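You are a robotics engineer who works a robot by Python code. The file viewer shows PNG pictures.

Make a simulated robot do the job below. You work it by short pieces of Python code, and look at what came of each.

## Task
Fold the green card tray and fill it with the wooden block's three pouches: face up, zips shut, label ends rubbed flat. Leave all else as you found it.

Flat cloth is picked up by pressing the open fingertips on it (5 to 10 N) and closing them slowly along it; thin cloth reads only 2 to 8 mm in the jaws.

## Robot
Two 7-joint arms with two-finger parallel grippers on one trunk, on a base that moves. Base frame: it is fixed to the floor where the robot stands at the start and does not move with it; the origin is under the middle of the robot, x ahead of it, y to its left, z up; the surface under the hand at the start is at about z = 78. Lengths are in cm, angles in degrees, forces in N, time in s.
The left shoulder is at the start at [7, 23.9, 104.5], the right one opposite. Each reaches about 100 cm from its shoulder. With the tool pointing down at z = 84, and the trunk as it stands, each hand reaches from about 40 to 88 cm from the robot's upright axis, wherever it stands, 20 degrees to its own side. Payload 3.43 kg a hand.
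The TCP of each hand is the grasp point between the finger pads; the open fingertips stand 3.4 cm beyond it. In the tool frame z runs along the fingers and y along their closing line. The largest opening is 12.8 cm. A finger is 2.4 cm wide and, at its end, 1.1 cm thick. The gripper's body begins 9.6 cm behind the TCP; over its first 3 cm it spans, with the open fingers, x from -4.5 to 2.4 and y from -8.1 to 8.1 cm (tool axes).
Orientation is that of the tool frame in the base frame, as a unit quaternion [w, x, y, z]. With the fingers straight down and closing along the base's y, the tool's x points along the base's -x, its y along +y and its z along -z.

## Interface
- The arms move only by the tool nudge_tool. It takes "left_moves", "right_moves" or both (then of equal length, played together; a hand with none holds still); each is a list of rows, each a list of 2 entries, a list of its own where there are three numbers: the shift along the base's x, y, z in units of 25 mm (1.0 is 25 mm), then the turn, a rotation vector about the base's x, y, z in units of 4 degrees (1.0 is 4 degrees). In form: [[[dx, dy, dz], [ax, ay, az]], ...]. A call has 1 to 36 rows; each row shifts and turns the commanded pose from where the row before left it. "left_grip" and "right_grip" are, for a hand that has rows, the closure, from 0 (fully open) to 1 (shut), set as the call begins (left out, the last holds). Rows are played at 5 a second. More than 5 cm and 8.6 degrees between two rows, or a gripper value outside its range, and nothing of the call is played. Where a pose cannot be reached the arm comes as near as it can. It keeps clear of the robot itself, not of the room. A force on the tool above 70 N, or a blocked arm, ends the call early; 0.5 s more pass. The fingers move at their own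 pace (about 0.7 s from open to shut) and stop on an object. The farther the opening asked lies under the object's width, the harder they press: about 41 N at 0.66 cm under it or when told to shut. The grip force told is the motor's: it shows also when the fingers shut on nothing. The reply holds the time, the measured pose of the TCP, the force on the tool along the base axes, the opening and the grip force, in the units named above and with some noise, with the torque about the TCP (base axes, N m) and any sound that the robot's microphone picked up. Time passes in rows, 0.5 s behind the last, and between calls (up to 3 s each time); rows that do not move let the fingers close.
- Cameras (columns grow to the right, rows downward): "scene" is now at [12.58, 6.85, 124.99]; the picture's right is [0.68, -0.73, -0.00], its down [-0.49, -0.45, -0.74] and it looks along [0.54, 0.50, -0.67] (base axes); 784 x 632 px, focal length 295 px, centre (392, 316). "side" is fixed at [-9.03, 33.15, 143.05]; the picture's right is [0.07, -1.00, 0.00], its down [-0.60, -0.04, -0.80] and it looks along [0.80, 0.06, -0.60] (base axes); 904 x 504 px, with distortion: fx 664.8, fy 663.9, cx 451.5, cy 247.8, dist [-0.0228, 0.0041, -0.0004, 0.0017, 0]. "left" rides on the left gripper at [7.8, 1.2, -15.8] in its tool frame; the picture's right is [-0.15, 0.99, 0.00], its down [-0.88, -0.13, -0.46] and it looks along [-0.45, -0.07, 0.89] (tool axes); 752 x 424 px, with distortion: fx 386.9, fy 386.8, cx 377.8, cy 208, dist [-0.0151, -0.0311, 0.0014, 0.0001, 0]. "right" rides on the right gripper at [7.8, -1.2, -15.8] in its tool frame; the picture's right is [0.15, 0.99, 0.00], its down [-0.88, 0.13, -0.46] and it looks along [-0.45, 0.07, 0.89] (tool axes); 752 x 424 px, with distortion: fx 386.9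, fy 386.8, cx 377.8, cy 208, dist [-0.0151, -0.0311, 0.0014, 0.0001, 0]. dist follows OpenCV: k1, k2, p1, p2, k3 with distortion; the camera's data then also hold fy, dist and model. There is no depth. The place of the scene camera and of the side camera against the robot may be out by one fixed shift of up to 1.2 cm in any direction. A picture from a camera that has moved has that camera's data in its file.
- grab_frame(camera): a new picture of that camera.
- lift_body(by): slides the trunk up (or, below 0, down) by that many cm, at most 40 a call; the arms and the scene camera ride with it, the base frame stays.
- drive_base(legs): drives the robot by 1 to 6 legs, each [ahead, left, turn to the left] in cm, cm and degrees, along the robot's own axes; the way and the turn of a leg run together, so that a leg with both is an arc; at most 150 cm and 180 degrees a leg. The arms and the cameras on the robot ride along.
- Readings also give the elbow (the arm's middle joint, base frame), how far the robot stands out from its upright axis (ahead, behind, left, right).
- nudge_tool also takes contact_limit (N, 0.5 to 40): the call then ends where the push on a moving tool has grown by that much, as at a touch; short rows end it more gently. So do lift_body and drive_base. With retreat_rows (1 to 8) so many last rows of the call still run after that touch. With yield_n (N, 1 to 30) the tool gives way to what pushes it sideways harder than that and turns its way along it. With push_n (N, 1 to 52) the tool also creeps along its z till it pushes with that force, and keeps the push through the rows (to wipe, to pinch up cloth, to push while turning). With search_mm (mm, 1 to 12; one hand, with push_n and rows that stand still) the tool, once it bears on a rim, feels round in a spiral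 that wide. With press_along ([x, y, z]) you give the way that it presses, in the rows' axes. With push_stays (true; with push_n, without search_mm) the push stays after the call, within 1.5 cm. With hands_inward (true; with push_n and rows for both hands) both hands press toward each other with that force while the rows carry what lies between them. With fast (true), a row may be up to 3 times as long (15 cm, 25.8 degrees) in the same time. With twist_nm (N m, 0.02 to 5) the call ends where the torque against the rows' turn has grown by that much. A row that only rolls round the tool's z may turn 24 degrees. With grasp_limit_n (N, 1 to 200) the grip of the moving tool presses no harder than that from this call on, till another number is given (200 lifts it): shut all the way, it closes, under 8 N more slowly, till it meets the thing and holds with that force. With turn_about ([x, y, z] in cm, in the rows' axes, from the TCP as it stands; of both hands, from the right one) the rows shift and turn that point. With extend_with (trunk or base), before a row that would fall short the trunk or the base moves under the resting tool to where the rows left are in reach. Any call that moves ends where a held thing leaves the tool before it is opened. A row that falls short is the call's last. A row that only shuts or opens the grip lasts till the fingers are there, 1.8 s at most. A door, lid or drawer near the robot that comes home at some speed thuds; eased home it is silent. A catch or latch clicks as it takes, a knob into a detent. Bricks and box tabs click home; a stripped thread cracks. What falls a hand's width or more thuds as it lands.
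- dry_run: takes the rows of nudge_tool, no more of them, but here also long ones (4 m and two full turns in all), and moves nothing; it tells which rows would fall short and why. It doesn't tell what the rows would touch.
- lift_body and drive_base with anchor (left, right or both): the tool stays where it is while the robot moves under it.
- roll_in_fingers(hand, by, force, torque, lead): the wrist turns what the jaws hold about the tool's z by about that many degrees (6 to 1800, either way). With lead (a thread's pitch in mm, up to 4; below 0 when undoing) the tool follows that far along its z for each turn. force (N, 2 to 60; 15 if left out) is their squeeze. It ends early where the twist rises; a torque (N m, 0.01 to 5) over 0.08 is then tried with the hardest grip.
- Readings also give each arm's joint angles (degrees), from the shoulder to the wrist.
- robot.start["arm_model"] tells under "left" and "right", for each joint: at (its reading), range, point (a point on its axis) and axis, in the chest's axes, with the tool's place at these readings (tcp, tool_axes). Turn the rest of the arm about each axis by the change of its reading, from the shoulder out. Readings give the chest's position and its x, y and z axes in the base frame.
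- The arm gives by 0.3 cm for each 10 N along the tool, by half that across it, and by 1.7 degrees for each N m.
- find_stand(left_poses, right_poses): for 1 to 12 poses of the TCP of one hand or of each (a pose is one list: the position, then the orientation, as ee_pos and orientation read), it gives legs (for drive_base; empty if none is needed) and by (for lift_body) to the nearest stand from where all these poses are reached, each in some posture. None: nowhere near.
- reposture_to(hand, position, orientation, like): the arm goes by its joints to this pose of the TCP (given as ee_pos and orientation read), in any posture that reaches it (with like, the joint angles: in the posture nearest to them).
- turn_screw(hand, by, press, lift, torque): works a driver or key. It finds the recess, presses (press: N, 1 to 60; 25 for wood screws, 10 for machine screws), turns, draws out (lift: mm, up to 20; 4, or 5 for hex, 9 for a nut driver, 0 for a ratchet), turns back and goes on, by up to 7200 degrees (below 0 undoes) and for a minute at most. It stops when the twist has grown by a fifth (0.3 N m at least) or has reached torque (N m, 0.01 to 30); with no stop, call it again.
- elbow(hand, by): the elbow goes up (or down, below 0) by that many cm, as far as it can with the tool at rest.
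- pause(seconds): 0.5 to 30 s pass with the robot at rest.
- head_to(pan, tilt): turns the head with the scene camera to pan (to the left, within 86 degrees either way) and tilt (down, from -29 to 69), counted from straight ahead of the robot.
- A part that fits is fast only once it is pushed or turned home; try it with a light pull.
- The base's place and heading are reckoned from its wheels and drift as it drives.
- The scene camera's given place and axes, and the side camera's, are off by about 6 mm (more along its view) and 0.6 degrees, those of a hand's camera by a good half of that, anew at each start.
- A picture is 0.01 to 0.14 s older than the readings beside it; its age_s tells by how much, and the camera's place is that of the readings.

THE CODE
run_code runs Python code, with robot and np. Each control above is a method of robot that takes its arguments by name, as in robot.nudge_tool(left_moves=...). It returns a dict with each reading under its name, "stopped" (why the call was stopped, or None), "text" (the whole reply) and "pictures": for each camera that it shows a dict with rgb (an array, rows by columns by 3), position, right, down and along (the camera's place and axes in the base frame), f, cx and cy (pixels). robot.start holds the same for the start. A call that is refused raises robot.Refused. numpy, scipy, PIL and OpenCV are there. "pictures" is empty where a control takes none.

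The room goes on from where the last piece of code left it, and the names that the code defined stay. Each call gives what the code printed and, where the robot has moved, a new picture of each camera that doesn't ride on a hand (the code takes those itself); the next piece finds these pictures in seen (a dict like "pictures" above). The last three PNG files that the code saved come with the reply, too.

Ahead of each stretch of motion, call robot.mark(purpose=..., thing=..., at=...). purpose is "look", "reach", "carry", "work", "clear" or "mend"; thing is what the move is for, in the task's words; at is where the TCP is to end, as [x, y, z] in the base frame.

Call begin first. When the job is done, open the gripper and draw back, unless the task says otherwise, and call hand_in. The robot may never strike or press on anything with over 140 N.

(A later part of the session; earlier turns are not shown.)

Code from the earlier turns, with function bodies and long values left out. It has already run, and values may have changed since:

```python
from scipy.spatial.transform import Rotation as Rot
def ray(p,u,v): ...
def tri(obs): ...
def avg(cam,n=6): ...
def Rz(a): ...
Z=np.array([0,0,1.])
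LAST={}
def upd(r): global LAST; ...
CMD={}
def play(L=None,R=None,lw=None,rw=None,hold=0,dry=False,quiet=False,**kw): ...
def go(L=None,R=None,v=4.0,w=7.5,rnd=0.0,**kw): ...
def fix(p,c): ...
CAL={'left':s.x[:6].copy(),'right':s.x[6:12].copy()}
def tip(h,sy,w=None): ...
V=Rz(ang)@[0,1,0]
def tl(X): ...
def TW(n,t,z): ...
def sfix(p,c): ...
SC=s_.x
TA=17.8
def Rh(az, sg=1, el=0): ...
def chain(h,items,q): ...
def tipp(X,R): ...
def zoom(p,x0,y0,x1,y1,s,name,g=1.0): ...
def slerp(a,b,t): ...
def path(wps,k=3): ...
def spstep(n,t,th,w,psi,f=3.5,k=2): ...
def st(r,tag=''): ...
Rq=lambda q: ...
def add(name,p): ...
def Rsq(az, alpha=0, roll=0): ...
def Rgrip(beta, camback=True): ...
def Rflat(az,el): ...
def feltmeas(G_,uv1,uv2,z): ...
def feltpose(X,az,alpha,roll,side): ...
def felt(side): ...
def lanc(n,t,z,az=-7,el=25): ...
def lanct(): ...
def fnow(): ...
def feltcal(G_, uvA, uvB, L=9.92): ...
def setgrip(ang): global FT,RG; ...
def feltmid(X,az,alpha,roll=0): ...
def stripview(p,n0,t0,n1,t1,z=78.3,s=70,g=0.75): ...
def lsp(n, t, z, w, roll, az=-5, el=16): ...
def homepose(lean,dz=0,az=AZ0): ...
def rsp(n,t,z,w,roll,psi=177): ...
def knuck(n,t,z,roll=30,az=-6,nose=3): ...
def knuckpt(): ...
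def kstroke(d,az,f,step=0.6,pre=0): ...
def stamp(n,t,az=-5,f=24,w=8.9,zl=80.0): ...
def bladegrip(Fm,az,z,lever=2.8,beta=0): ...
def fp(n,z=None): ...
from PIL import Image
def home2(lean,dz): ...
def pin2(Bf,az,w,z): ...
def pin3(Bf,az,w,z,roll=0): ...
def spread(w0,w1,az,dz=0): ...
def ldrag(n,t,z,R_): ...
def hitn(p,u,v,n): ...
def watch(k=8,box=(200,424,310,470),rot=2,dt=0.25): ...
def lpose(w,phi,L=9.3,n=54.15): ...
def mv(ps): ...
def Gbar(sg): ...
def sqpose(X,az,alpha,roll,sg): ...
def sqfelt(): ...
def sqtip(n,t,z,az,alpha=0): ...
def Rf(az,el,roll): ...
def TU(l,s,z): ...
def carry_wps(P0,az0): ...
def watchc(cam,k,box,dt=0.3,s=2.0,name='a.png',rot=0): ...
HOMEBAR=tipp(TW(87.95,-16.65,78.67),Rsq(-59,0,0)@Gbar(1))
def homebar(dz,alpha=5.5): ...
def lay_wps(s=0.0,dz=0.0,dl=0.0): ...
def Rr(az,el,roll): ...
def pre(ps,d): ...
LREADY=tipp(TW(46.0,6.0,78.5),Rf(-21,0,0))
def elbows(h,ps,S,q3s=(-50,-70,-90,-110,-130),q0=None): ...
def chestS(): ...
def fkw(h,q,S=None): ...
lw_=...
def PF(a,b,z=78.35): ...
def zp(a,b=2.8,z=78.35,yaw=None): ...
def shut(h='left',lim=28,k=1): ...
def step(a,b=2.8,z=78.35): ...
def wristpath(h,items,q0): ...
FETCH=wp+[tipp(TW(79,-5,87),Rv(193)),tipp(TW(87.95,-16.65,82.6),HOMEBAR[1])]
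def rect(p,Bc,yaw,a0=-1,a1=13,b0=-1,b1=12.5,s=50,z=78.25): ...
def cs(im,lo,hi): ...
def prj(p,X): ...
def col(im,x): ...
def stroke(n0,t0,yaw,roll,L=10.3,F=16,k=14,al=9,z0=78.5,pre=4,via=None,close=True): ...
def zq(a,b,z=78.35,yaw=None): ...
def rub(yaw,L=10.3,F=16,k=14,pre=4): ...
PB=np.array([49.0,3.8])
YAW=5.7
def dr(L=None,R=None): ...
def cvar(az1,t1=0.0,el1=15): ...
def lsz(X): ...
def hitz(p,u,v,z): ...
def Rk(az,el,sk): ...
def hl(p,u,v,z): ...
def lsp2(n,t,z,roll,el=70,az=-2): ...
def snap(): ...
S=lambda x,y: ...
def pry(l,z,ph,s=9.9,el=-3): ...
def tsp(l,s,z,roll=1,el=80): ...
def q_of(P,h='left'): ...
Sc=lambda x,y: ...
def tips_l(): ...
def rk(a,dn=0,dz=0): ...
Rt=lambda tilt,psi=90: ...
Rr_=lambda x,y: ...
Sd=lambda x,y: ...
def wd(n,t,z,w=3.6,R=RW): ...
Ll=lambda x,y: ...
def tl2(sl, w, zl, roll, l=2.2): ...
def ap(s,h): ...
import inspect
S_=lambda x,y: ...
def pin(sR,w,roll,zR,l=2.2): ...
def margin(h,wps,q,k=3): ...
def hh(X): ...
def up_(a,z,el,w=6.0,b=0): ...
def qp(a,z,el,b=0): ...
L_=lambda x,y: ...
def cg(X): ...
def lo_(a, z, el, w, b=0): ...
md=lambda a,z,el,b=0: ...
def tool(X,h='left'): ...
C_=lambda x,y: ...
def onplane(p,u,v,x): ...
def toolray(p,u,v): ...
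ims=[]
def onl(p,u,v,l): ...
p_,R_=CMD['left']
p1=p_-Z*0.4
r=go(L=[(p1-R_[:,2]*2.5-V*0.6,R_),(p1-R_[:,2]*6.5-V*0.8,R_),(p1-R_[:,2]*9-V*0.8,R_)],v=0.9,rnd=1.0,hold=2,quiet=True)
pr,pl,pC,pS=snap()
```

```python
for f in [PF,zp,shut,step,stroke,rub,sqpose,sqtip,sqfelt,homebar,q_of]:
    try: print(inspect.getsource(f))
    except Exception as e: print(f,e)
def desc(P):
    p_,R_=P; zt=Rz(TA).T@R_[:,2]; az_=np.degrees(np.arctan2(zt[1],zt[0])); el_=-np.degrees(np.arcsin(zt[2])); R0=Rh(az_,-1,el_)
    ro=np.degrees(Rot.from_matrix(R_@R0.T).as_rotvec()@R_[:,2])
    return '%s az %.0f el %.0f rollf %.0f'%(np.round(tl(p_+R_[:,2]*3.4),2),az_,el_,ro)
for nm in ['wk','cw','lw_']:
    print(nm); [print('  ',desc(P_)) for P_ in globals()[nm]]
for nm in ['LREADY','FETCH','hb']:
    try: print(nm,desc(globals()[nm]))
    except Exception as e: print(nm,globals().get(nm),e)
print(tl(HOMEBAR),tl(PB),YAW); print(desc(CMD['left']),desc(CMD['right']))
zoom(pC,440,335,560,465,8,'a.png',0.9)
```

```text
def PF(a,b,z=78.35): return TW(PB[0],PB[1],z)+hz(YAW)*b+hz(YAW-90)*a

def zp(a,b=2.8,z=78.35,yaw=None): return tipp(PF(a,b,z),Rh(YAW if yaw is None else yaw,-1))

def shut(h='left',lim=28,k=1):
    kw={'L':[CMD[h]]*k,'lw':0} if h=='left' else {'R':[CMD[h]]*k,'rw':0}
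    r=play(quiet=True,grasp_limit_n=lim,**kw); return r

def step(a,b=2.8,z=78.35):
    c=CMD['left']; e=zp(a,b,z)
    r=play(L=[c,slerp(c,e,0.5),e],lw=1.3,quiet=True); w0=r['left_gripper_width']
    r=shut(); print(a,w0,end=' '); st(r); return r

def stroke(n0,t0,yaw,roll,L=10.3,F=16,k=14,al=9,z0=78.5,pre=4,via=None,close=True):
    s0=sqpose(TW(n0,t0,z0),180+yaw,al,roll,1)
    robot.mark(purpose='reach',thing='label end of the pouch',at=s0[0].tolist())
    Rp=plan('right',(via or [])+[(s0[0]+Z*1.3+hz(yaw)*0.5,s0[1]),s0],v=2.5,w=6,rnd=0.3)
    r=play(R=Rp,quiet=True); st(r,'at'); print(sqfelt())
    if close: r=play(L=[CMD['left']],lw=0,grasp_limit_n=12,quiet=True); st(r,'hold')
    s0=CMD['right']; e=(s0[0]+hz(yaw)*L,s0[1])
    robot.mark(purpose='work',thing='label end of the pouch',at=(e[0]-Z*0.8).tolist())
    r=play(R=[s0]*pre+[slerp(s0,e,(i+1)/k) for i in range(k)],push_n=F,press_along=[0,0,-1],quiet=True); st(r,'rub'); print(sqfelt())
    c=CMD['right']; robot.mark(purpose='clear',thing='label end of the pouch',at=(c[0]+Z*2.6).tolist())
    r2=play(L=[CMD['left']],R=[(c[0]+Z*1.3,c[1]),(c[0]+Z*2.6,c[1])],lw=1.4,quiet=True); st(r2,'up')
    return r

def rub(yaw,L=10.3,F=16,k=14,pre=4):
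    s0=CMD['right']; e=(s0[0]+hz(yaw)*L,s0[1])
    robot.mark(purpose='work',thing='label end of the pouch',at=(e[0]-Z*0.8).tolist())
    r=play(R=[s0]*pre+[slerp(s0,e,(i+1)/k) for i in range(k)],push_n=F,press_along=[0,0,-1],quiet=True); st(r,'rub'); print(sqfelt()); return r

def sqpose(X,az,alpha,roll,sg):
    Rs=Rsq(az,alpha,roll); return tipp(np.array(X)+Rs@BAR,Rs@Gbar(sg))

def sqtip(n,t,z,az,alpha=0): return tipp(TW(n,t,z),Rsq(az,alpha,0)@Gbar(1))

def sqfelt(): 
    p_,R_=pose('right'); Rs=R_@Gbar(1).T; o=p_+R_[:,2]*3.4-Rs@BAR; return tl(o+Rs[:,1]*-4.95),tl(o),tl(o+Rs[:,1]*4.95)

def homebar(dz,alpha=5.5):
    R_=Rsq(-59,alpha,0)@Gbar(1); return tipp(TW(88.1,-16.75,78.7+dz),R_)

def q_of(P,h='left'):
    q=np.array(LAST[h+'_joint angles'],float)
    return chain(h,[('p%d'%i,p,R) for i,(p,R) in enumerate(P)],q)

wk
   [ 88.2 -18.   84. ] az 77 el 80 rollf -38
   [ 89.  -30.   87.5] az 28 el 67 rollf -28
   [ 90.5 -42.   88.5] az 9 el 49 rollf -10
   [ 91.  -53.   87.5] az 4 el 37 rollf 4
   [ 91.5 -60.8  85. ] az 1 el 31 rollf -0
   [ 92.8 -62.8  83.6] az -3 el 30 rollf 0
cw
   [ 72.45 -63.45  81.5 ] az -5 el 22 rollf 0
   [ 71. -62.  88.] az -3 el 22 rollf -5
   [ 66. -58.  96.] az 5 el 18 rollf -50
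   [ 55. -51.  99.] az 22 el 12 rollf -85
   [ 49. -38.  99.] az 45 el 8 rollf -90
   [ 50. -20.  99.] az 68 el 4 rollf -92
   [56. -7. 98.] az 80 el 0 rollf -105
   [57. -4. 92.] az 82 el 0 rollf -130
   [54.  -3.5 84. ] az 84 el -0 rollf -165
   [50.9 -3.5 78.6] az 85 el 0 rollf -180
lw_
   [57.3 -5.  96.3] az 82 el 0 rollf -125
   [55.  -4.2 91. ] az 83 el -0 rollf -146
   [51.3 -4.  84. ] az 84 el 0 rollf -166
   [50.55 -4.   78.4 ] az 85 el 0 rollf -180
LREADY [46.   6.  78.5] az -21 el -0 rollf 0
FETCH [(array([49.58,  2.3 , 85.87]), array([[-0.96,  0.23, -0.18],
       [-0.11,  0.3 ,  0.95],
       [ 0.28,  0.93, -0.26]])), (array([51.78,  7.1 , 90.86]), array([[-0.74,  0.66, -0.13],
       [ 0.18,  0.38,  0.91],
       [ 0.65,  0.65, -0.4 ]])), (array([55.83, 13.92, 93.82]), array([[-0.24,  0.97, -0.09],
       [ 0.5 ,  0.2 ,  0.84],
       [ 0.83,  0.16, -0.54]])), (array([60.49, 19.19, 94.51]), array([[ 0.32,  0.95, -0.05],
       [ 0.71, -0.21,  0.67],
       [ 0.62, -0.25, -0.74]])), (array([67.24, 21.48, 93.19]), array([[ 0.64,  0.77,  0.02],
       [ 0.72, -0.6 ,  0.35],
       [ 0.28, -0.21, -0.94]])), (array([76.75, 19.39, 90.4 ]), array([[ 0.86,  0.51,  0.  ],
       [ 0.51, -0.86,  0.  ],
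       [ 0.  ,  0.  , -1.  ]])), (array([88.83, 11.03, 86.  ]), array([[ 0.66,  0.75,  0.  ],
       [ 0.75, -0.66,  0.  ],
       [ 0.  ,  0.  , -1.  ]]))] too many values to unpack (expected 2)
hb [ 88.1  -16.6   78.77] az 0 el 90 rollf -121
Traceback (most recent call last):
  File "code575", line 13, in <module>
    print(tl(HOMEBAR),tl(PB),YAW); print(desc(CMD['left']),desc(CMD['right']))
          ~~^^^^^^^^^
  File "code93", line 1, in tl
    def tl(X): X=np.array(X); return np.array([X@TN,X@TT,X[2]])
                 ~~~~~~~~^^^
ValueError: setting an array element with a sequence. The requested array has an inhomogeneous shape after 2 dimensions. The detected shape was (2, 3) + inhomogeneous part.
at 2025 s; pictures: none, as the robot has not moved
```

```python
print(desc(HOMEBAR),PB,YAW); print(desc(CMD['left']),'|',desc(CMD['right']))
for P_ in FETCH: print('  F',desc(P_))
pC=sfix(avg('scene',6) if 'avg' in globals() else robot.grab_frame(camera='scene')['pictures']['scene'],SC)
zoom(pC,440,335,560,465,8,'a.png',0.9)
pS=robot.grab_frame(camera='side')['pictures']['side']
print(LAST['text'])
```

```text
[ 87.95 -16.65  78.67] az 0 el 90 rollf -121 [49.   3.8] 5.7
[65.38 16.04 88.79] az 56 el 53 rollf -180 | [ 60.45 -11.83 105.01] az 102 el -4 rollf -0
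  F [48.3 -9.7 85. ] az 83 el 15 rollf -163
  F [52.  -6.  89.5] az 80 el 24 rollf -135
  F [58. -1. 92.] az 78 el 32 rollf -101
  F [64.  2. 92.] az 76 el 48 rollf -68
  F [71.  1. 90.] az 69 el 70 rollf -53
  F [79. -5. 87.] az 0 el 90 rollf -103
  F [ 87.95 -16.65  82.6 ] az 0 el 90 rollf -121
clock: 2025.4
left_ee_pos: [56.68, 33.27, 91.41]
left_orientation: [0.046, 0.128, 0.938, 0.319]
left_contact_force: [0.7, 0.0, 0.2]
left_mean force: [-0.1, 0.05, 0.19]
left_torque: [-0.02, -0.03, 0.01]
left_gripper_width: 2.19
left_grip_force: 0.1
left_joint angles: [60.7, -4.6, -90.7, 81.3, 24.7, -98.8, 16.8]
left_elbow: [22.99, 35.56, 113.44]
right_ee_pos: [62.96, 4.26, 104.6]
right_orientation: [0.706, -0.66, -0.175, 0.189]
right_contact_force: [0.6, -0.1, -0.5]
right_mean force: [-0.02, -0.01, -0.29]
right_torque: [0.0, -0.01, 0.03]
right_gripper_width: 1.59
right_grip_force: 0.0
right_joint angles: [72.0, 80.9, -125.4, 106.4, -149.8, -58.7, 112.4]
right_elbow: [71.54, -37.38, 129.26]
left joints allow a turn about the tool's z of: [220.0, -140.0]
trunk travel left (down, up): [-82.3, 11.7]
robot x, y, heading: [9.93, -9.59, 52.6]
stands out: [66.4, 29.9, 30.1, 73.5]
chest position: [10.42, -9.62, 134.28]
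chest axes: [[0.6075, 0.7943, -0.0033], [-0.7943, 0.6076, 0.0026], [0.004, 0.001, 1.0]]
head pan, tilt: [-38.0, 33.0]
stops so far: 1, the hardest at 103 N
at 2025 s; pictures: a.png
```

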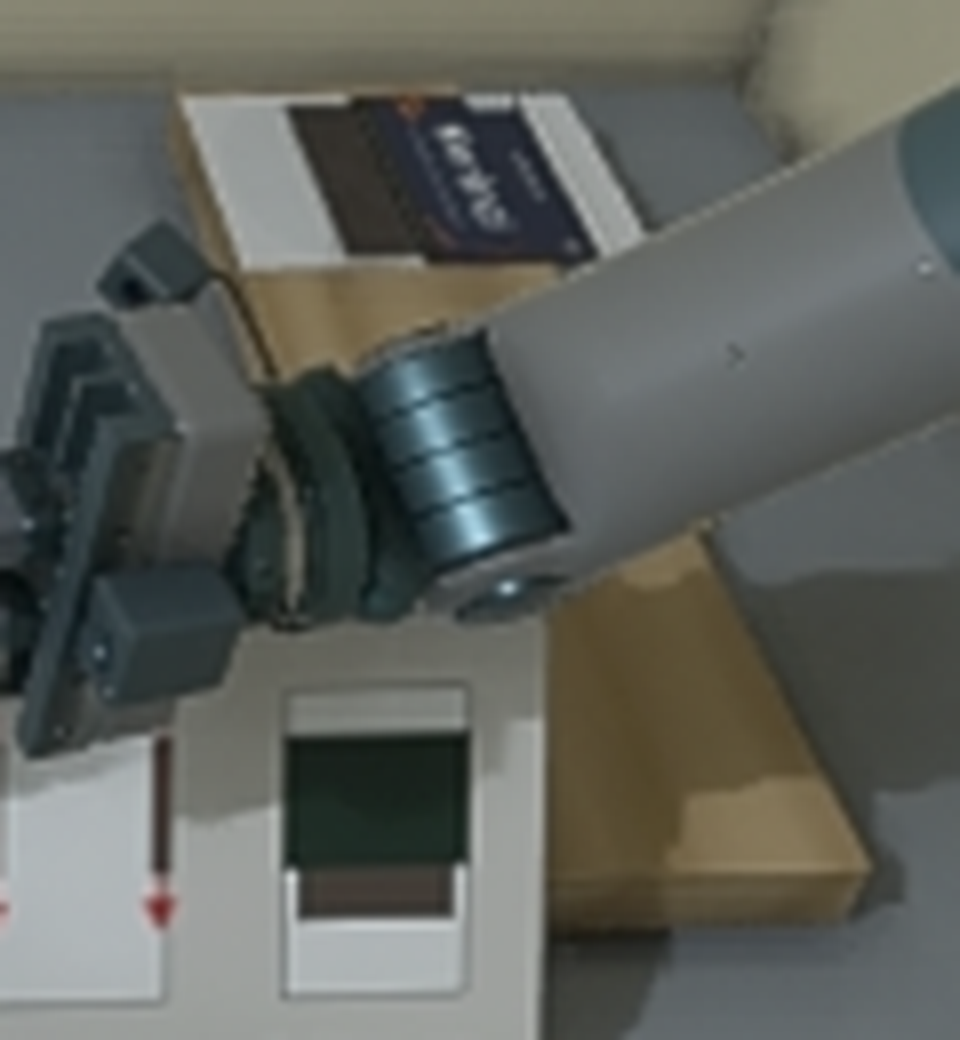

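```python
for nm,uv in [('far-left',(180,96)),('far-right',(567,94)),('near-left',(248,267)),('block near right',(868,868))]:
    print(nm,hitz(pC,440+uv[0]/8,335+uv[1]/8,81.4).round(1))
qL=np.array(LAST['left_joint angles']); qR=np.array(LAST['right_joint angles'])
RK=Rr(-3,30,0)
RW_=[tipp(TW(70,-20,105),Rr(78,2,0)),tipp(TW(82,-36,103),Rr(42,14,0)),tipp(TW(89,-53,95),Rr(12,26,0)),tipp(TW(91,-59,87),Rr(0,30,0)),tipp(TW(92.8,-60.1,83.6),RK)]
LW_=[tipp(TW(62,14,94),Rf(28,48,120)),tipp(TW(55,9,92),Rf(-5,30,40)),tipp(TW(48,7,84),Rf(-18,9,3)),LREADY]
chain('right',path([CMD['right']]+RW_,2),qR); chain('left',path([CMD['left']]+LW_,2),qL)
print(dr(L=LW_,R=RW_))
```

```text
far-left [109.3 -44.4  81.4]
far-right [108.7 -63.9  81.4]
near-left [ 97.1 -44.5  81.4]
block near right [ 66.3 -58.   81.4]
0.1      [  74.   87. -126.  107. -143.  -54.  111.] e 0.00 mg 20 elbow [ 53. -61. 131.] wrist [ 65. -43. 105.]
0.2      [  74.   92. -126.  108. -136.  -49.  107.] e 0.00 mg 20 elbow [ 50. -63. 132.] wrist [ 64. -46. 106.]
1.1      [  76.  100. -126.  108. -123.  -40.  102.] e 0.00 mg 20 elbow [ 46. -66. 133.] wrist [ 63. -51. 108.]
1.2      [  80.  105. -126.  108. -102.  -29.   88.] e 0.00 mg 20 elbow [ 43. -68. 133.] wrist [ 63. -54. 110.]
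2.1      [  77.  103. -126.  103.  -79.  -29.   76.] e 0.00 mg 20 elbow [ 44. -67. 134.] wrist [ 63. -56. 108.]
2.2      [  73.  100. -125.   96.  -56.  -30.   65.] e 0.00 mg 21 elbow [ 46. -66. 133.] wrist [ 65. -58. 107.]
3.1      [  68.   94. -126.   90.  -50.  -34.   69.] e 0.00 mg 20 elbow [ 49. -64. 132.] wrist [ 66. -59. 104.]
3.2      [  62.   89. -126.   83.  -44.  -37.   73.] e 0.00 mg 20 elbow [ 52. -62. 130.] wrist [ 68. -59. 100.]
4.1      [  59.   85. -126.   79.  -43.  -38.   77.] e 0.00 mg 20 elbow [ 53. -61. 129.] wrist [ 69. -59.  99.]
4.2      [  57.   82. -126.   75.  -42.  -38.   80.] e 0.00 mg 20 elbow [ 55. -59. 128.] wrist [ 69. -59.  97.]
0.1      [ 64.   2. -92.  94.  27. -95.  39.] e 0.00 mg 19 elbow [ 31.  31. 115.] wrist [ 51.   4. 113.]
0.2      [ 60.   7. -88. 106.  18. -94.  56.] e 0.00 mg 20 elbow [ 28.  34. 112.] wrist [ 46.   6. 114.]
1.1      [ 46.  16. -80. 117.   9. -81.  75.] e 0.00 mg 26 elbow [ 19.  36. 105.] wrist [ 39.   9. 111.]
1.2      [ 27.  22. -70. 122.  -5. -61.  94.] e 0.00 mg 21 elbow [ 7. 33. 98.] wrist [ 32.  11. 106.]
2.1      [ 13.  26. -63. 117.  -8. -34. 104.] e 0.00 mg 26 elbow [-2. 31. 96.] wrist [27. 14. 97.]
2.2      [  0.  25. -53. 106.  -6.  -4. 109.] e 0.00 mg 37 elbow [-9. 26. 94.] wrist [23. 15. 88.]
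3.1      [ -2.  24. -52.  97.  -6.   8. 108.] e 0.00 mg 46 elbow [-9. 24. 94.] wrist [22. 16. 83.]
3.2      [ -2.  22. -51.  88.  -6.  21. 107.] e 0.00 mg 44 elbow [-9. 23. 93.] wrist [21. 16. 79.]
every row is in reach
at 2025 s; pictures: scene, side
```

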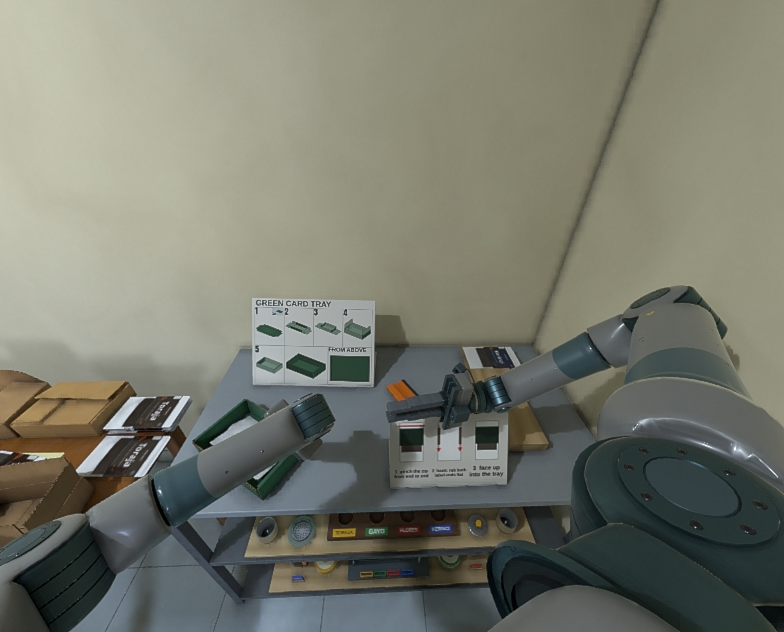

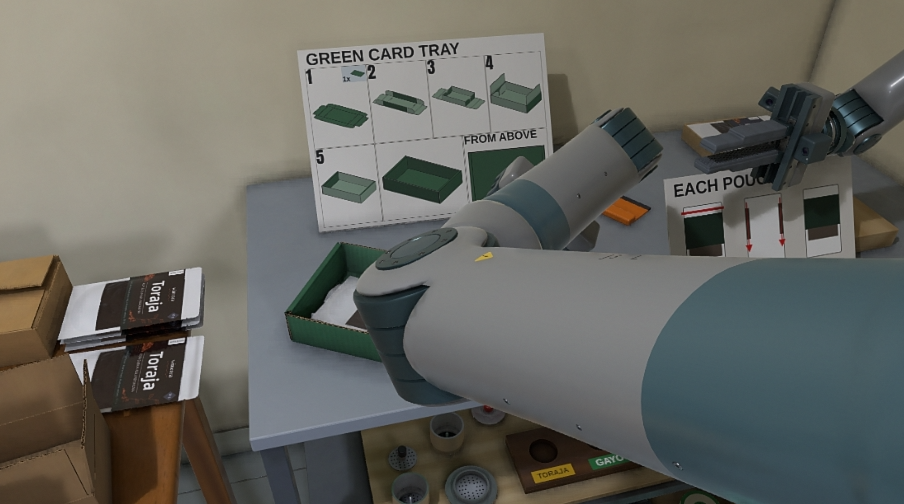

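```python
print(tl(LAST['right_elbow']))
RW_=[tipp(TW(76,-12,104),Rr(78,3,0)),tipp(TW(90,-26,101),Rr(48,14,0)),tipp(TW(94,-44,96),Rr(22,24,0)),tipp(TW(92.5,-57,89),Rr(4,29,0)),tipp(TW(92,-60.5,85),RK)]
chain('right',path([CMD['right']]+RW_,2),qR);
# clearance of hand body and camera from the pouch sign (top edge) and block
def pts(P_):
    p_,R_=P_; return [tl(p_+R_@np.array(v)) for v in [(x,y,z) for x in(-4.5,2.4) for y in (-8.1,8.1) for z in (-9.6,-12.6)]+[(9.5,-1.2,-15.8),(0,4.5,-24),(0,-4.5,-24)]]
for nm,p_,R_ in path([CMD['right']]+RW_,2):
    A_=np.array(pts((p_,R_))); i=A_[:,2].argmin(); print(nm,A_[i].round(1),A_[:,1].min().round(1))
```

```text
[ 56.69 -57.46 129.26]
0.1      [  73.   81. -123.  104. -140.  -52.  111.] e 0.00 mg 23 elbow [ 56. -58. 129.] wrist [ 68. -39. 104.]
0.2      [  73.   81. -120.  102. -128.  -44.  106.] e 0.00 mg 26 elbow [ 57. -58. 130.] wrist [ 70. -38. 105.]
1.1      [  73.   85. -119.  100. -117.  -37.  102.] e 0.00 mg 27 elbow [ 55. -60. 130.] wrist [ 71. -43. 106.]
1.2      [  74.   87. -118.   96. -100.  -29.   92.] e 0.00 mg 28 elbow [ 54. -61. 131.] wrist [ 72. -45. 108.]
2.1      [  73.   91. -119.   95.  -83.  -27.   82.] e 0.00 mg 27 elbow [ 52. -63. 132.] wrist [ 71. -50. 107.]
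2.2      [  72.   92. -119.   92.  -64.  -26.   71.] e 0.00 mg 27 elbow [ 51. -63. 132.] wrist [ 71. -53. 107.]
3.1      [  69.   92. -123.   88.  -56.  -30.   70.] e 0.00 mg 23 elbow [ 51. -63. 132.] wrist [ 70. -56. 105.]
3.2      [  65.   90. -126.   84.  -49.  -33.   73.] e 0.00 mg 20 elbow [ 52. -62. 131.] wrist [ 69. -59. 102.]
4.1      [  62.   87. -126.   81.  -45.  -36.   75.] e 0.00 mg 20 elbow [ 53. -61. 130.] wrist [ 69. -59. 100.]
4.2      [  58.   85. -126.   78.  -42.  -38.   77.] e 0.00 mg 20 elbow [ 54. -61. 129.] wrist [ 69. -59.  98.]
0.1 [ 70.6 -27.8  96.3] -39.3
0.2 [ 68.8 -24.2  96.6] -39.0
1.1 [ 78.8 -32.5  96.4] -43.6
1.2 [ 76.9 -33.8  96.3] -46.6
2.1 [ 81.2 -45.5  95. ] -53.0
2.2 [ 78.2 -45.5  93.9] -59.2
3.1 [ 79.  -56.3  91. ] -63.5
3.2 [ 76.9 -53.6  88.2] -67.6
4.1 [ 77.  -61.3  86.4] -68.4
4.2 [ 76.9 -55.2  84.5] -69.1
at 2025 s; pictures: none, as the robot has not moved
```

```python
RW_=[tipp(TW(66,-11,107.5),Rr(93,-1,0)),tipp(TW(78,-13,107),Rr(76,4,0)),tipp(TW(90,-26,102.5),Rr(48,14,0)),tipp(TW(94,-44,96),Rr(22,24,0)),tipp(TW(92.5,-57,89),Rr(4,29,0)),tipp(TW(92,-60.8,85),RK)]
t_=dr(L=LW_,R=RW_); print(t_)
if 'short' not in t_:
    robot.mark(purpose='reach',thing='Kerinci pouch',at=RW_[-1][0].tolist())
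    r=go(L=LW_,R=RW_,v=3.4,w=7.5,rnd=2.5,lw=3.0,rw=2.8,hold=1)
    pr,pl,pC,pS=snap()
    Image.fromarray(pr['rgb']).resize((1504,848),Image.LANCZOS).save('a.png')
    zoom(pC,440,335,560,465,8,'b.png',0.9)
```

```text
every row is in reach
t 2031.2 stopped None
  left [38.37, 20.01, 78.58] [0.481, -0.49, 0.516, -0.511] F [0.7, 0.5, 0.1] T [0.05, 0.03, -0.02] w 3.0 g 0.0 q [ -1.  23. -54.  89.   1.  20. 102.] el [-16.  20.  94.]
  right [103.4, -30.66, 86.49] [-0.396, 0.689, -0.527, 0.302] F [0.1, 1.0, -0.6] T [0.04, -0.02, -0.03] w 2.78 g 0.0 q [  52.   85. -121.   77.  -44.  -38.   79.] el [ 69. -41. 129.]
  > left joints allow a turn about the tool's z of: [320.0, -120.0]
  > right joints allow a turn about the tool's z of: [90.0, -250.0]
  > stops so far: 1, the hardest at 103 N
at 2031 s; pictures: scene, side, a.png, b.png
```

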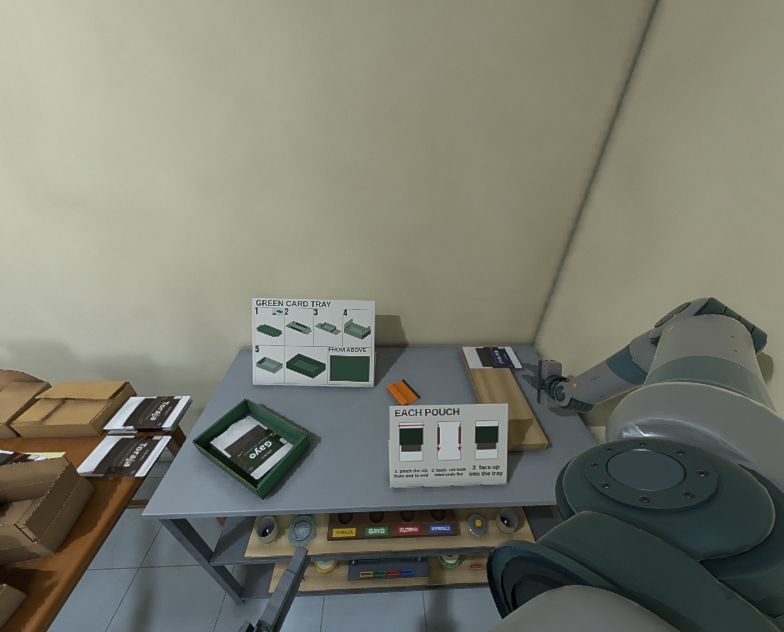

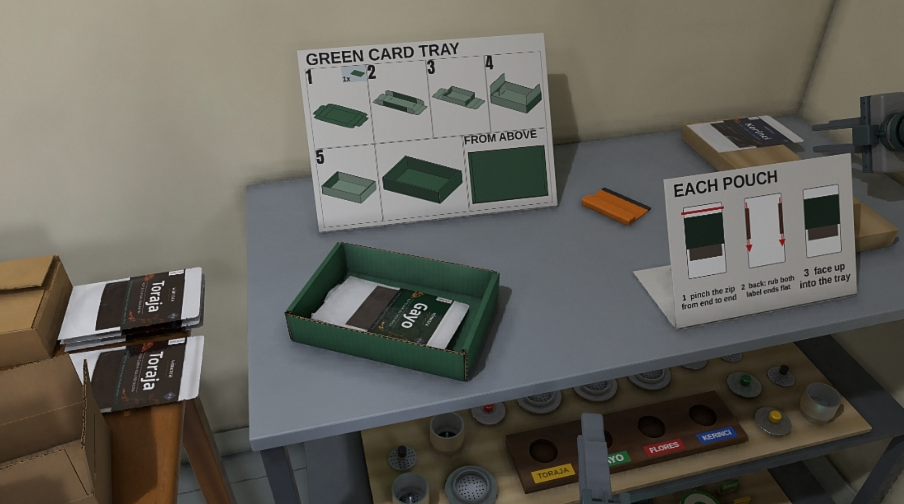

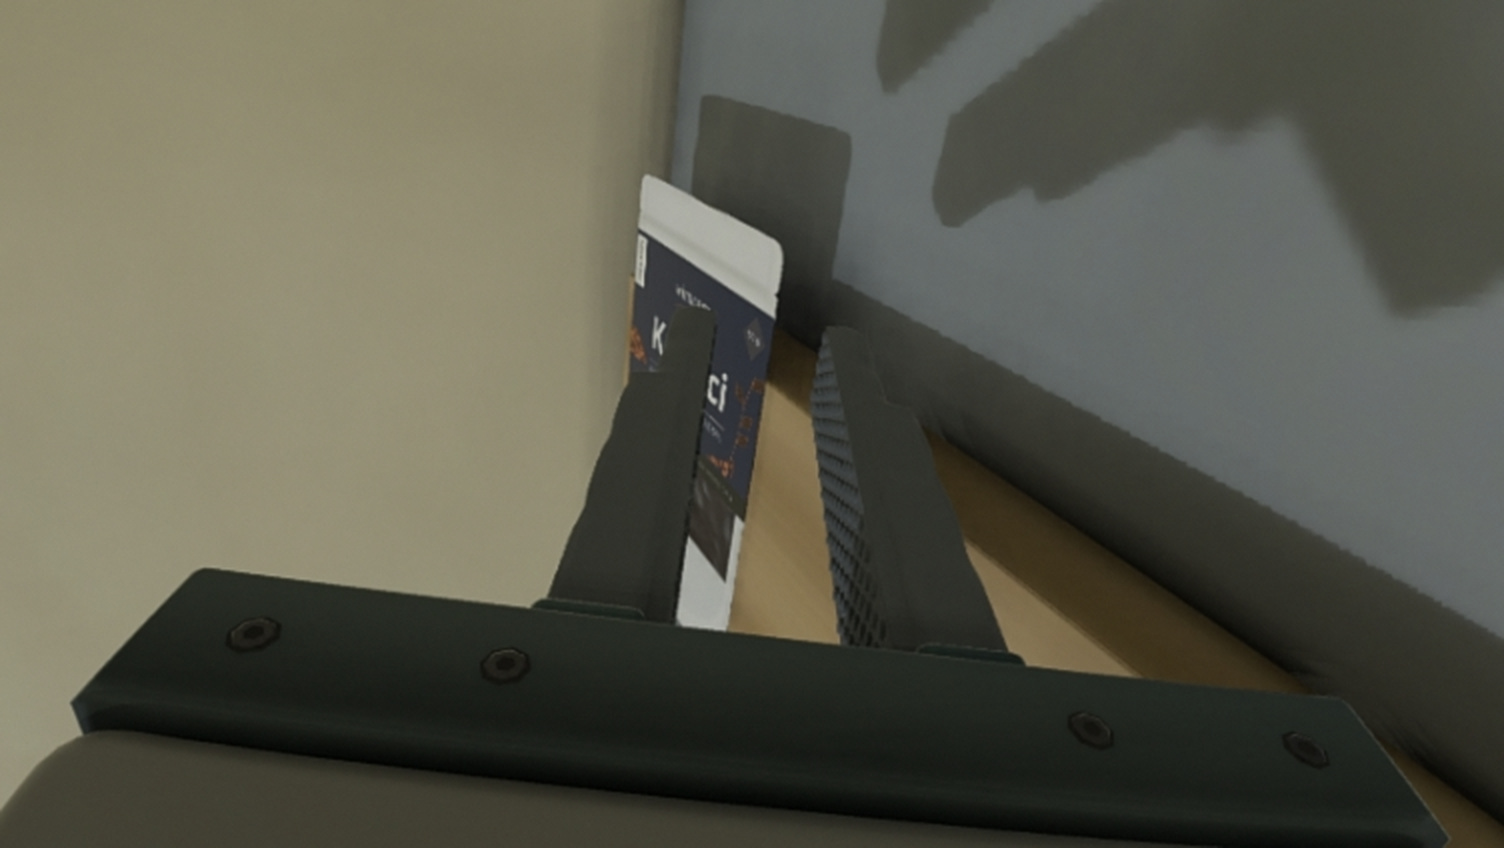

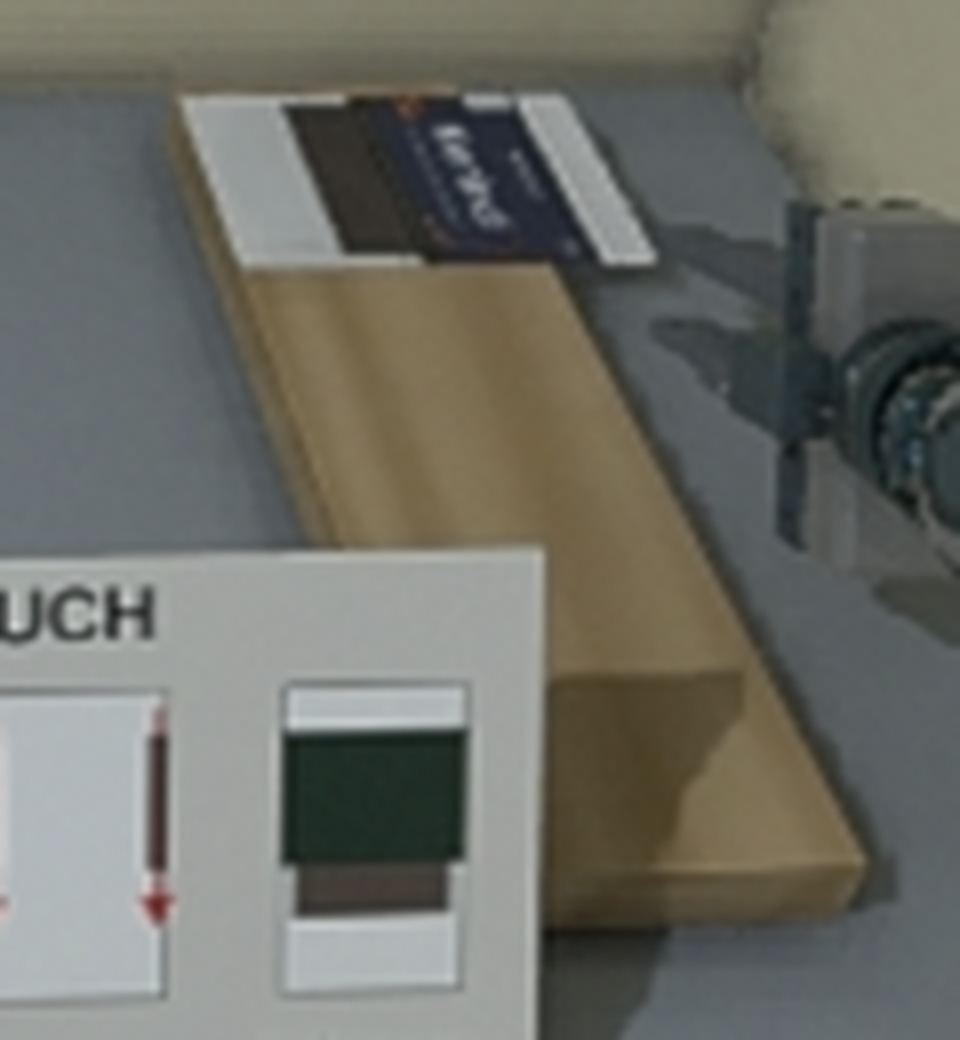

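```python
R_=lambda x,y:(pr,x/2,y/2); C_=lambda x,y:(pC,440+x/8,335+y/8)
for nm,o in [('zip near',[R_(785,243),C_(660,265)]),('zip far',[R_(645,172),C_(567,94)]),('label near',[R_(775,320),C_(600,262)]),('block edge at pouch',[R_(766,372),C_(552,265)])]:
    X_,e=tri(o); print(nm,tl(X_).round(2),e)
for z in (81.2,81.6,82.0):
    print(z,[hitz(pr,x/2,y/2,z).round(1) for x,y in [(785,243),(645,172),(766,372),(966,540),(1135,675),(727,628)]])
print('block foot',[hitz(pr,x/2,y/2,78.0).round(1) for x,y in [(935,435),(1300,688)]])
print(tl(tip('right',1)),tl(tip('right',-1)))
```

```text
zip near [ 95.69 -63.07  82.14] [0.04, 0.04]
zip far [107.54 -63.31  82.14] [0.2, 0.2]
label near [ 96.04 -60.45  81.98] [0.05, 0.05]
block edge at pouch [ 96.34 -58.41  81.74] [0.05, 0.05]
81.2 [array([ 97.2, -62.7,  81.2]), array([109.3, -62.9,  81.2]), array([ 97.2, -58. ,  81.2]), array([ 86.8, -57.5,  81.2]), array([ 81.7, -57.4,  81.2]), array([ 97.6, -46. ,  81.2])]
81.6 [array([ 96.6, -62.9,  81.6]), array([108.4, -63.1,  81.6]), array([ 96.6, -58.3,  81.6]), array([ 86.5, -57.8,  81.6]), array([ 81.5, -57.7,  81.6]), array([ 96.9, -46.6,  81.6])]
82.0 [array([ 96., -63.,  82.]), array([107.4, -63.2,  82. ]), array([ 96. , -58.6,  82. ]), array([ 86.2, -58.1,  82. ]), array([ 81.3, -58. ,  82. ]), array([ 96.3, -47.3,  82. ])]
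block foot [array([ 91.6, -57.8,  78. ]), array([ 79.7, -57.5,  78. ])]
[ 91.31 -60.9   83.58] [ 92.71 -60.96  85.98]
at 2031 s; pictures: none, as the robot has not moved
```

```python
RK=Rr(0.5,30,0)
G_=tipp(TW(100.2,-61.75,81.5),RK)
robot.mark(purpose='reach',thing='Kerinci pouch',at=G_[0].tolist())
r=go(R=[tipp(TW(94.5,-61.8,81.9),RK),tipp(TW(97.5,-61.8,81.7),RK),G_],v=1.2,w=4,rnd=1.0,quiet=True); st(r)
pr,pl,pC,pS=snap(); Image.fromarray(pr['rgb']).resize((1128,636),Image.LANCZOS).save('a.png')
zoom(pS,660,80,904,220,5,'b.png',0.9)
```

```text
2033.5 L w 3.0 g 0.1 F [-0.26  0.19  0.6 ] | R F [-0.37 -0.51 -1.6 ] T [-0.01 -0.03  0.02] [100.73 -61.65  82.55] [ 99.32 -61.65  80.16] None
at 2033 s; pictures: scene, side, a.png, b.png
```

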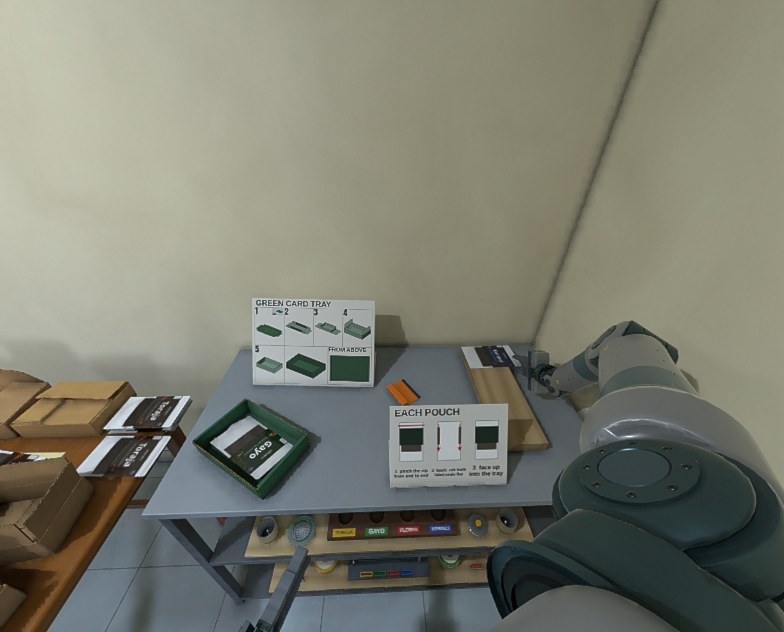

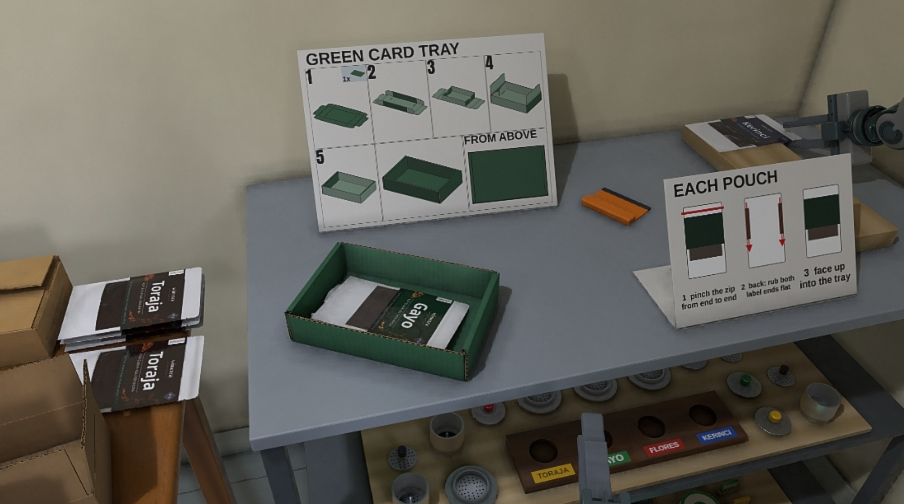

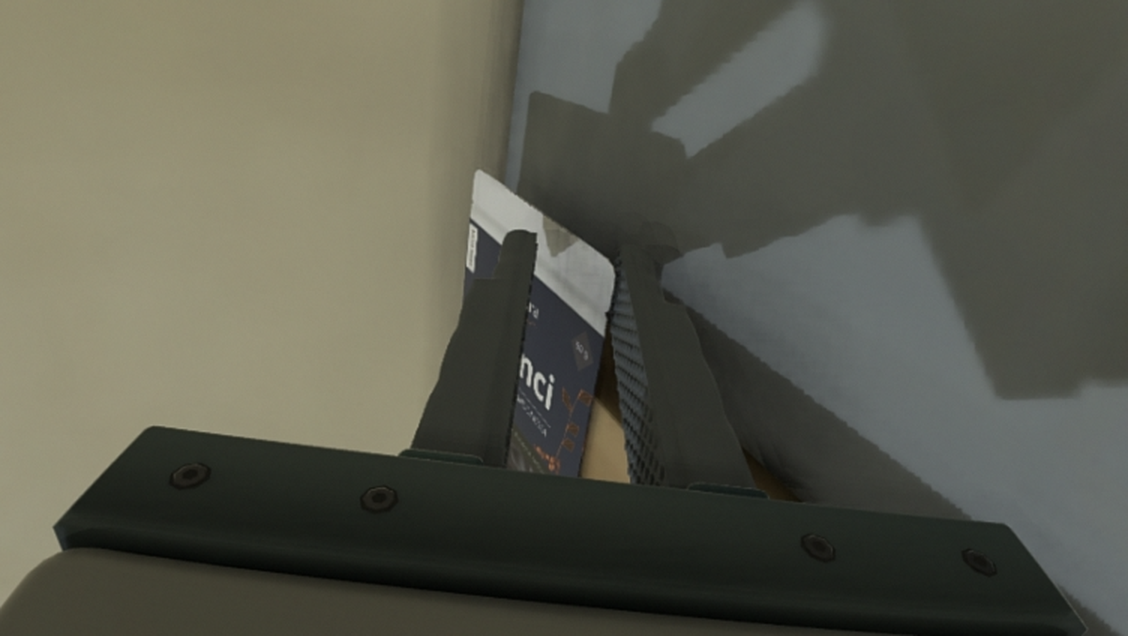

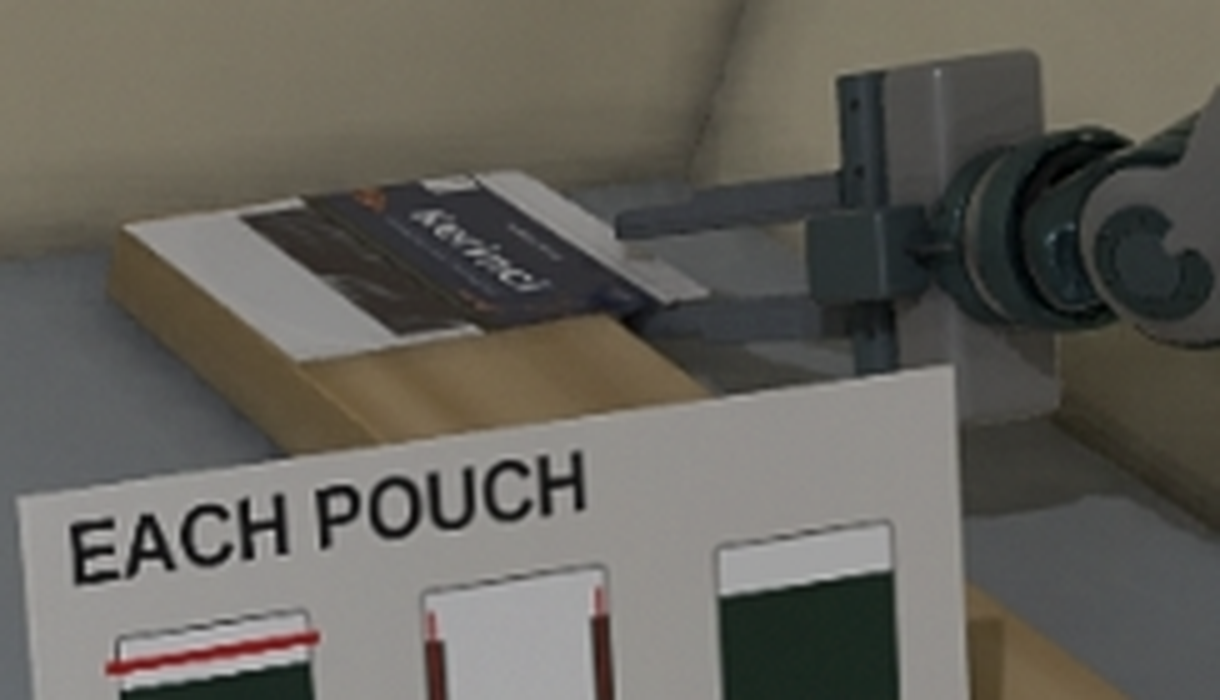

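```python
G2=tipp(TW(100.2,-61.75,82.1),Rr(0.5,28,0))
CW_=[tipp(TW(99,-61.5,88.5),Rr(0.5,23,5)),tipp(TW(93,-59.5,97),Rr(3,20,45)),tipp(TW(80,-57,102),Rr(6,17,80)),tipp(TW(66,-54,102),Rr(14,14,88)),tipp(TW(55,-49,100),Rr(26,12,90)),tipp(TW(49,-38,99),Rr(45,8,90)),tipp(TW(50,-20,99),Rr(68,4,92)),tipp(TW(56,-7,98.5),Rr(80,0,105))]
qR=np.array(LAST['right_joint angles']); chain('right',path([CMD['right']]+CW_+lw_,1),qR); print(dr(R=[G2]+CW_+lw_))
```

```text
0.1      [  52.   81. -117.   64.  -56.  -36.   86.] e 0.00 mg 29 elbow [ 55. -59. 127.] wrist [ 74. -62.  99.]
1.1      [  51.   96. -109.   88.  -53.  -39.   29.] e 0.00 mg 37 elbow [ 49. -65. 134.] wrist [ 68. -61. 106.]
2.1      [  44.  109. -111.  112.  -58.  -55.   -9.] e 0.00 mg 31 elbow [ 43. -67. 141.] wrist [ 54. -60. 110.]
3.1      [  36.  109. -126.  122.  -76.  -79.  -16.] e 0.00 mg 20 elbow [ 43. -67. 142.] wrist [ 41. -60. 109.]
4.1      [  14.   95. -128.  122.  -90. -102.  -26.] e 0.01 mg 12 elbow [ 48. -65. 134.] wrist [ 31. -61. 106.]
5.1      [  10.   89. -123.  124. -106.  -96.  -39.] e 0.00 mg 18 elbow [ 49. -64. 130.] wrist [ 30. -57. 103.]
6.1      [  24.   86. -112.  129. -110.  -64.  -41.] e 0.01 mg 14 elbow [ 51. -62. 128.] wrist [ 40. -45. 101.]
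7.1      [  39.   75. -104.  121. -111.  -47.  -41.] e 0.00 mg 22 elbow [ 56. -57. 123.] wrist [ 51. -34.  98.]
8.1      [  39.   72. -102.  116. -114.  -45.  -56.] e 0.00 mg 27 elbow [ 56. -55. 121.] wrist [ 54. -32.  96.]
9.1      [  33.   66. -101.  109. -116.  -48.  -78.] e 0.00 mg 34 elbow [ 56. -53. 116.] wrist [ 52. -31.  91.]
10.1     [  26.   58. -100.   99. -121.  -53.  -97.] e 0.00 mg 42 elbow [ 54. -51. 111.] wrist [ 49. -31.  84.]
11.1     [  23.   52.  -99.   88. -125.  -57. -107.] e 0.00 mg 38 elbow [ 53. -48. 107.] wrist [ 48. -31.  78.]
every row is in reach
at 2033 s; pictures: scene, side
```

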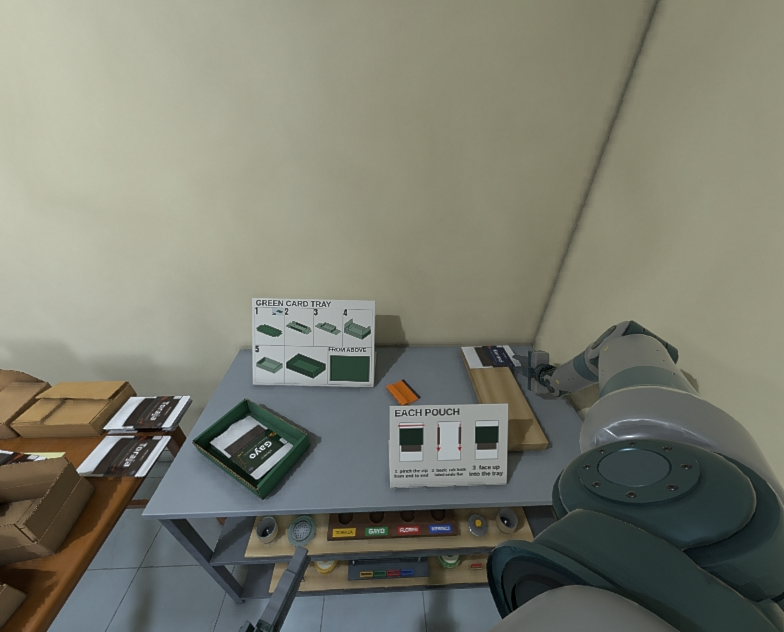

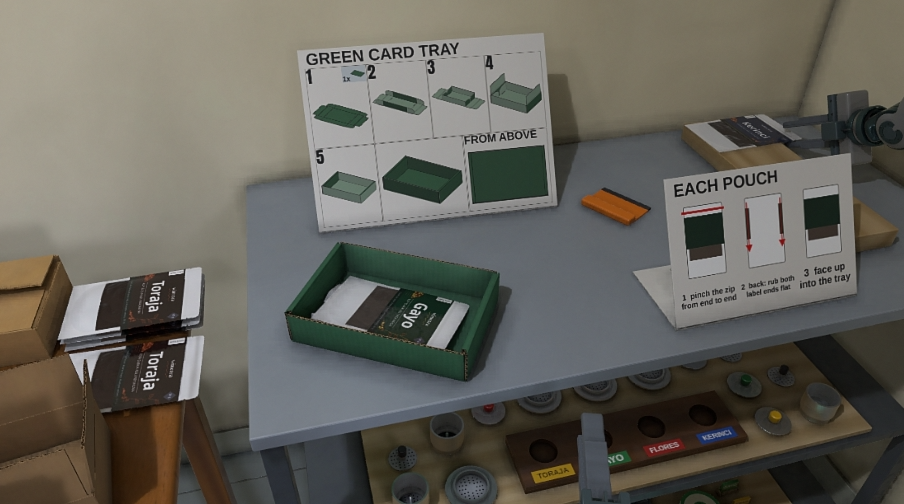

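```python
CW_=[tipp(TW(99,-61,88.5),Rr(0.5,23,5)),tipp(TW(94,-56,97.5),Rr(0,17,45)),tipp(TW(81,-51.5,103),Rr(0,9,82)),tipp(TW(66,-50.5,103),Rr(4,8,90)),tipp(TW(54,-48,101),Rr(18,8,90)),tipp(TW(48,-38,99.5),Rr(42,7,90)),tipp(TW(50,-20,99),Rr(68,4,92)),tipp(TW(56,-7,98.5),Rr(80,0,105))]
chain('right',path([CMD['right']]+CW_,1),qR); t_=dr(R=[G2]+CW_+lw_); print(t_)
if 'short' not in t_:
    c=CMD['right']
    r=play(R=[c,c,slerp(c,G2,0.5),G2,G2,G2],rw=0,grasp_limit_n=6,quiet=True); print(r['right_gripper_width'],r['right_grip_force'],r['right_contact_force'])
    if r['right_gripper_width']<0.5:
        robot.mark(purpose='carry',thing='Kerinci pouch',at=lw_[-1][0].tolist())
        r=go(R=CW_[:3],v=2.2,w=5,rnd=2.0,quiet=True); print(r['stopped'],r['right_gripper_width'],r['right_grip_force'],tl(r['right_elbow']))
    pr,pl,pC,pS=snap(); Image.fromarray(pr['rgb']).resize((1128,636),Image.LANCZOS).save('a.png')
```

```text
0.1      [  52.   81. -117.   65.  -55.  -36.   85.] e 0.00 mg 29 elbow [ 55. -59. 127.] wrist [ 74. -61.  99.]
1.1      [  54.   94. -109.   92.  -43.  -45.   19.] e 0.00 mg 37 elbow [ 50. -64. 133.] wrist [ 68. -56. 105.]
2.1      [  48.  102. -112.  118.  -47.  -71.  -24.] e 0.00 mg 25 elbow [ 46. -66. 137.] wrist [ 54. -51. 107.]
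3.1      [  37.  101. -126.  131.  -65.  -95.  -30.] e 0.01 mg 12 elbow [ 46. -66. 137.] wrist [ 39. -52. 107.]
4.1      [  10.   90. -126.  128.  -86. -114.  -32.] e 0.02 mg 0 elbow [ 49. -64. 130.] wrist [ 29. -56. 105.]
5.1      [  -8.   87. -107.  125. -106. -100.  -42.] e 0.01 mg 14 elbow [ 49. -64. 128.] wrist [ 28. -56. 103.]
6.1      [   7.   86.  -94.  129. -111.  -63.  -40.] e 0.01 mg 14 elbow [ 50. -63. 128.] wrist [ 40. -45. 101.]
7.1      [  24.   76.  -86.  121. -114.  -42.  -38.] e 0.00 mg 22 elbow [ 54. -58. 121.] wrist [ 51. -34.  98.]
every row is in reach
0.18 6.1 [1.1, 0.5, 0.2]
None 0.18 5.8 [ 45.38 -65.79 136.54]
at 2043 s; pictures: scene, side, a.png
```

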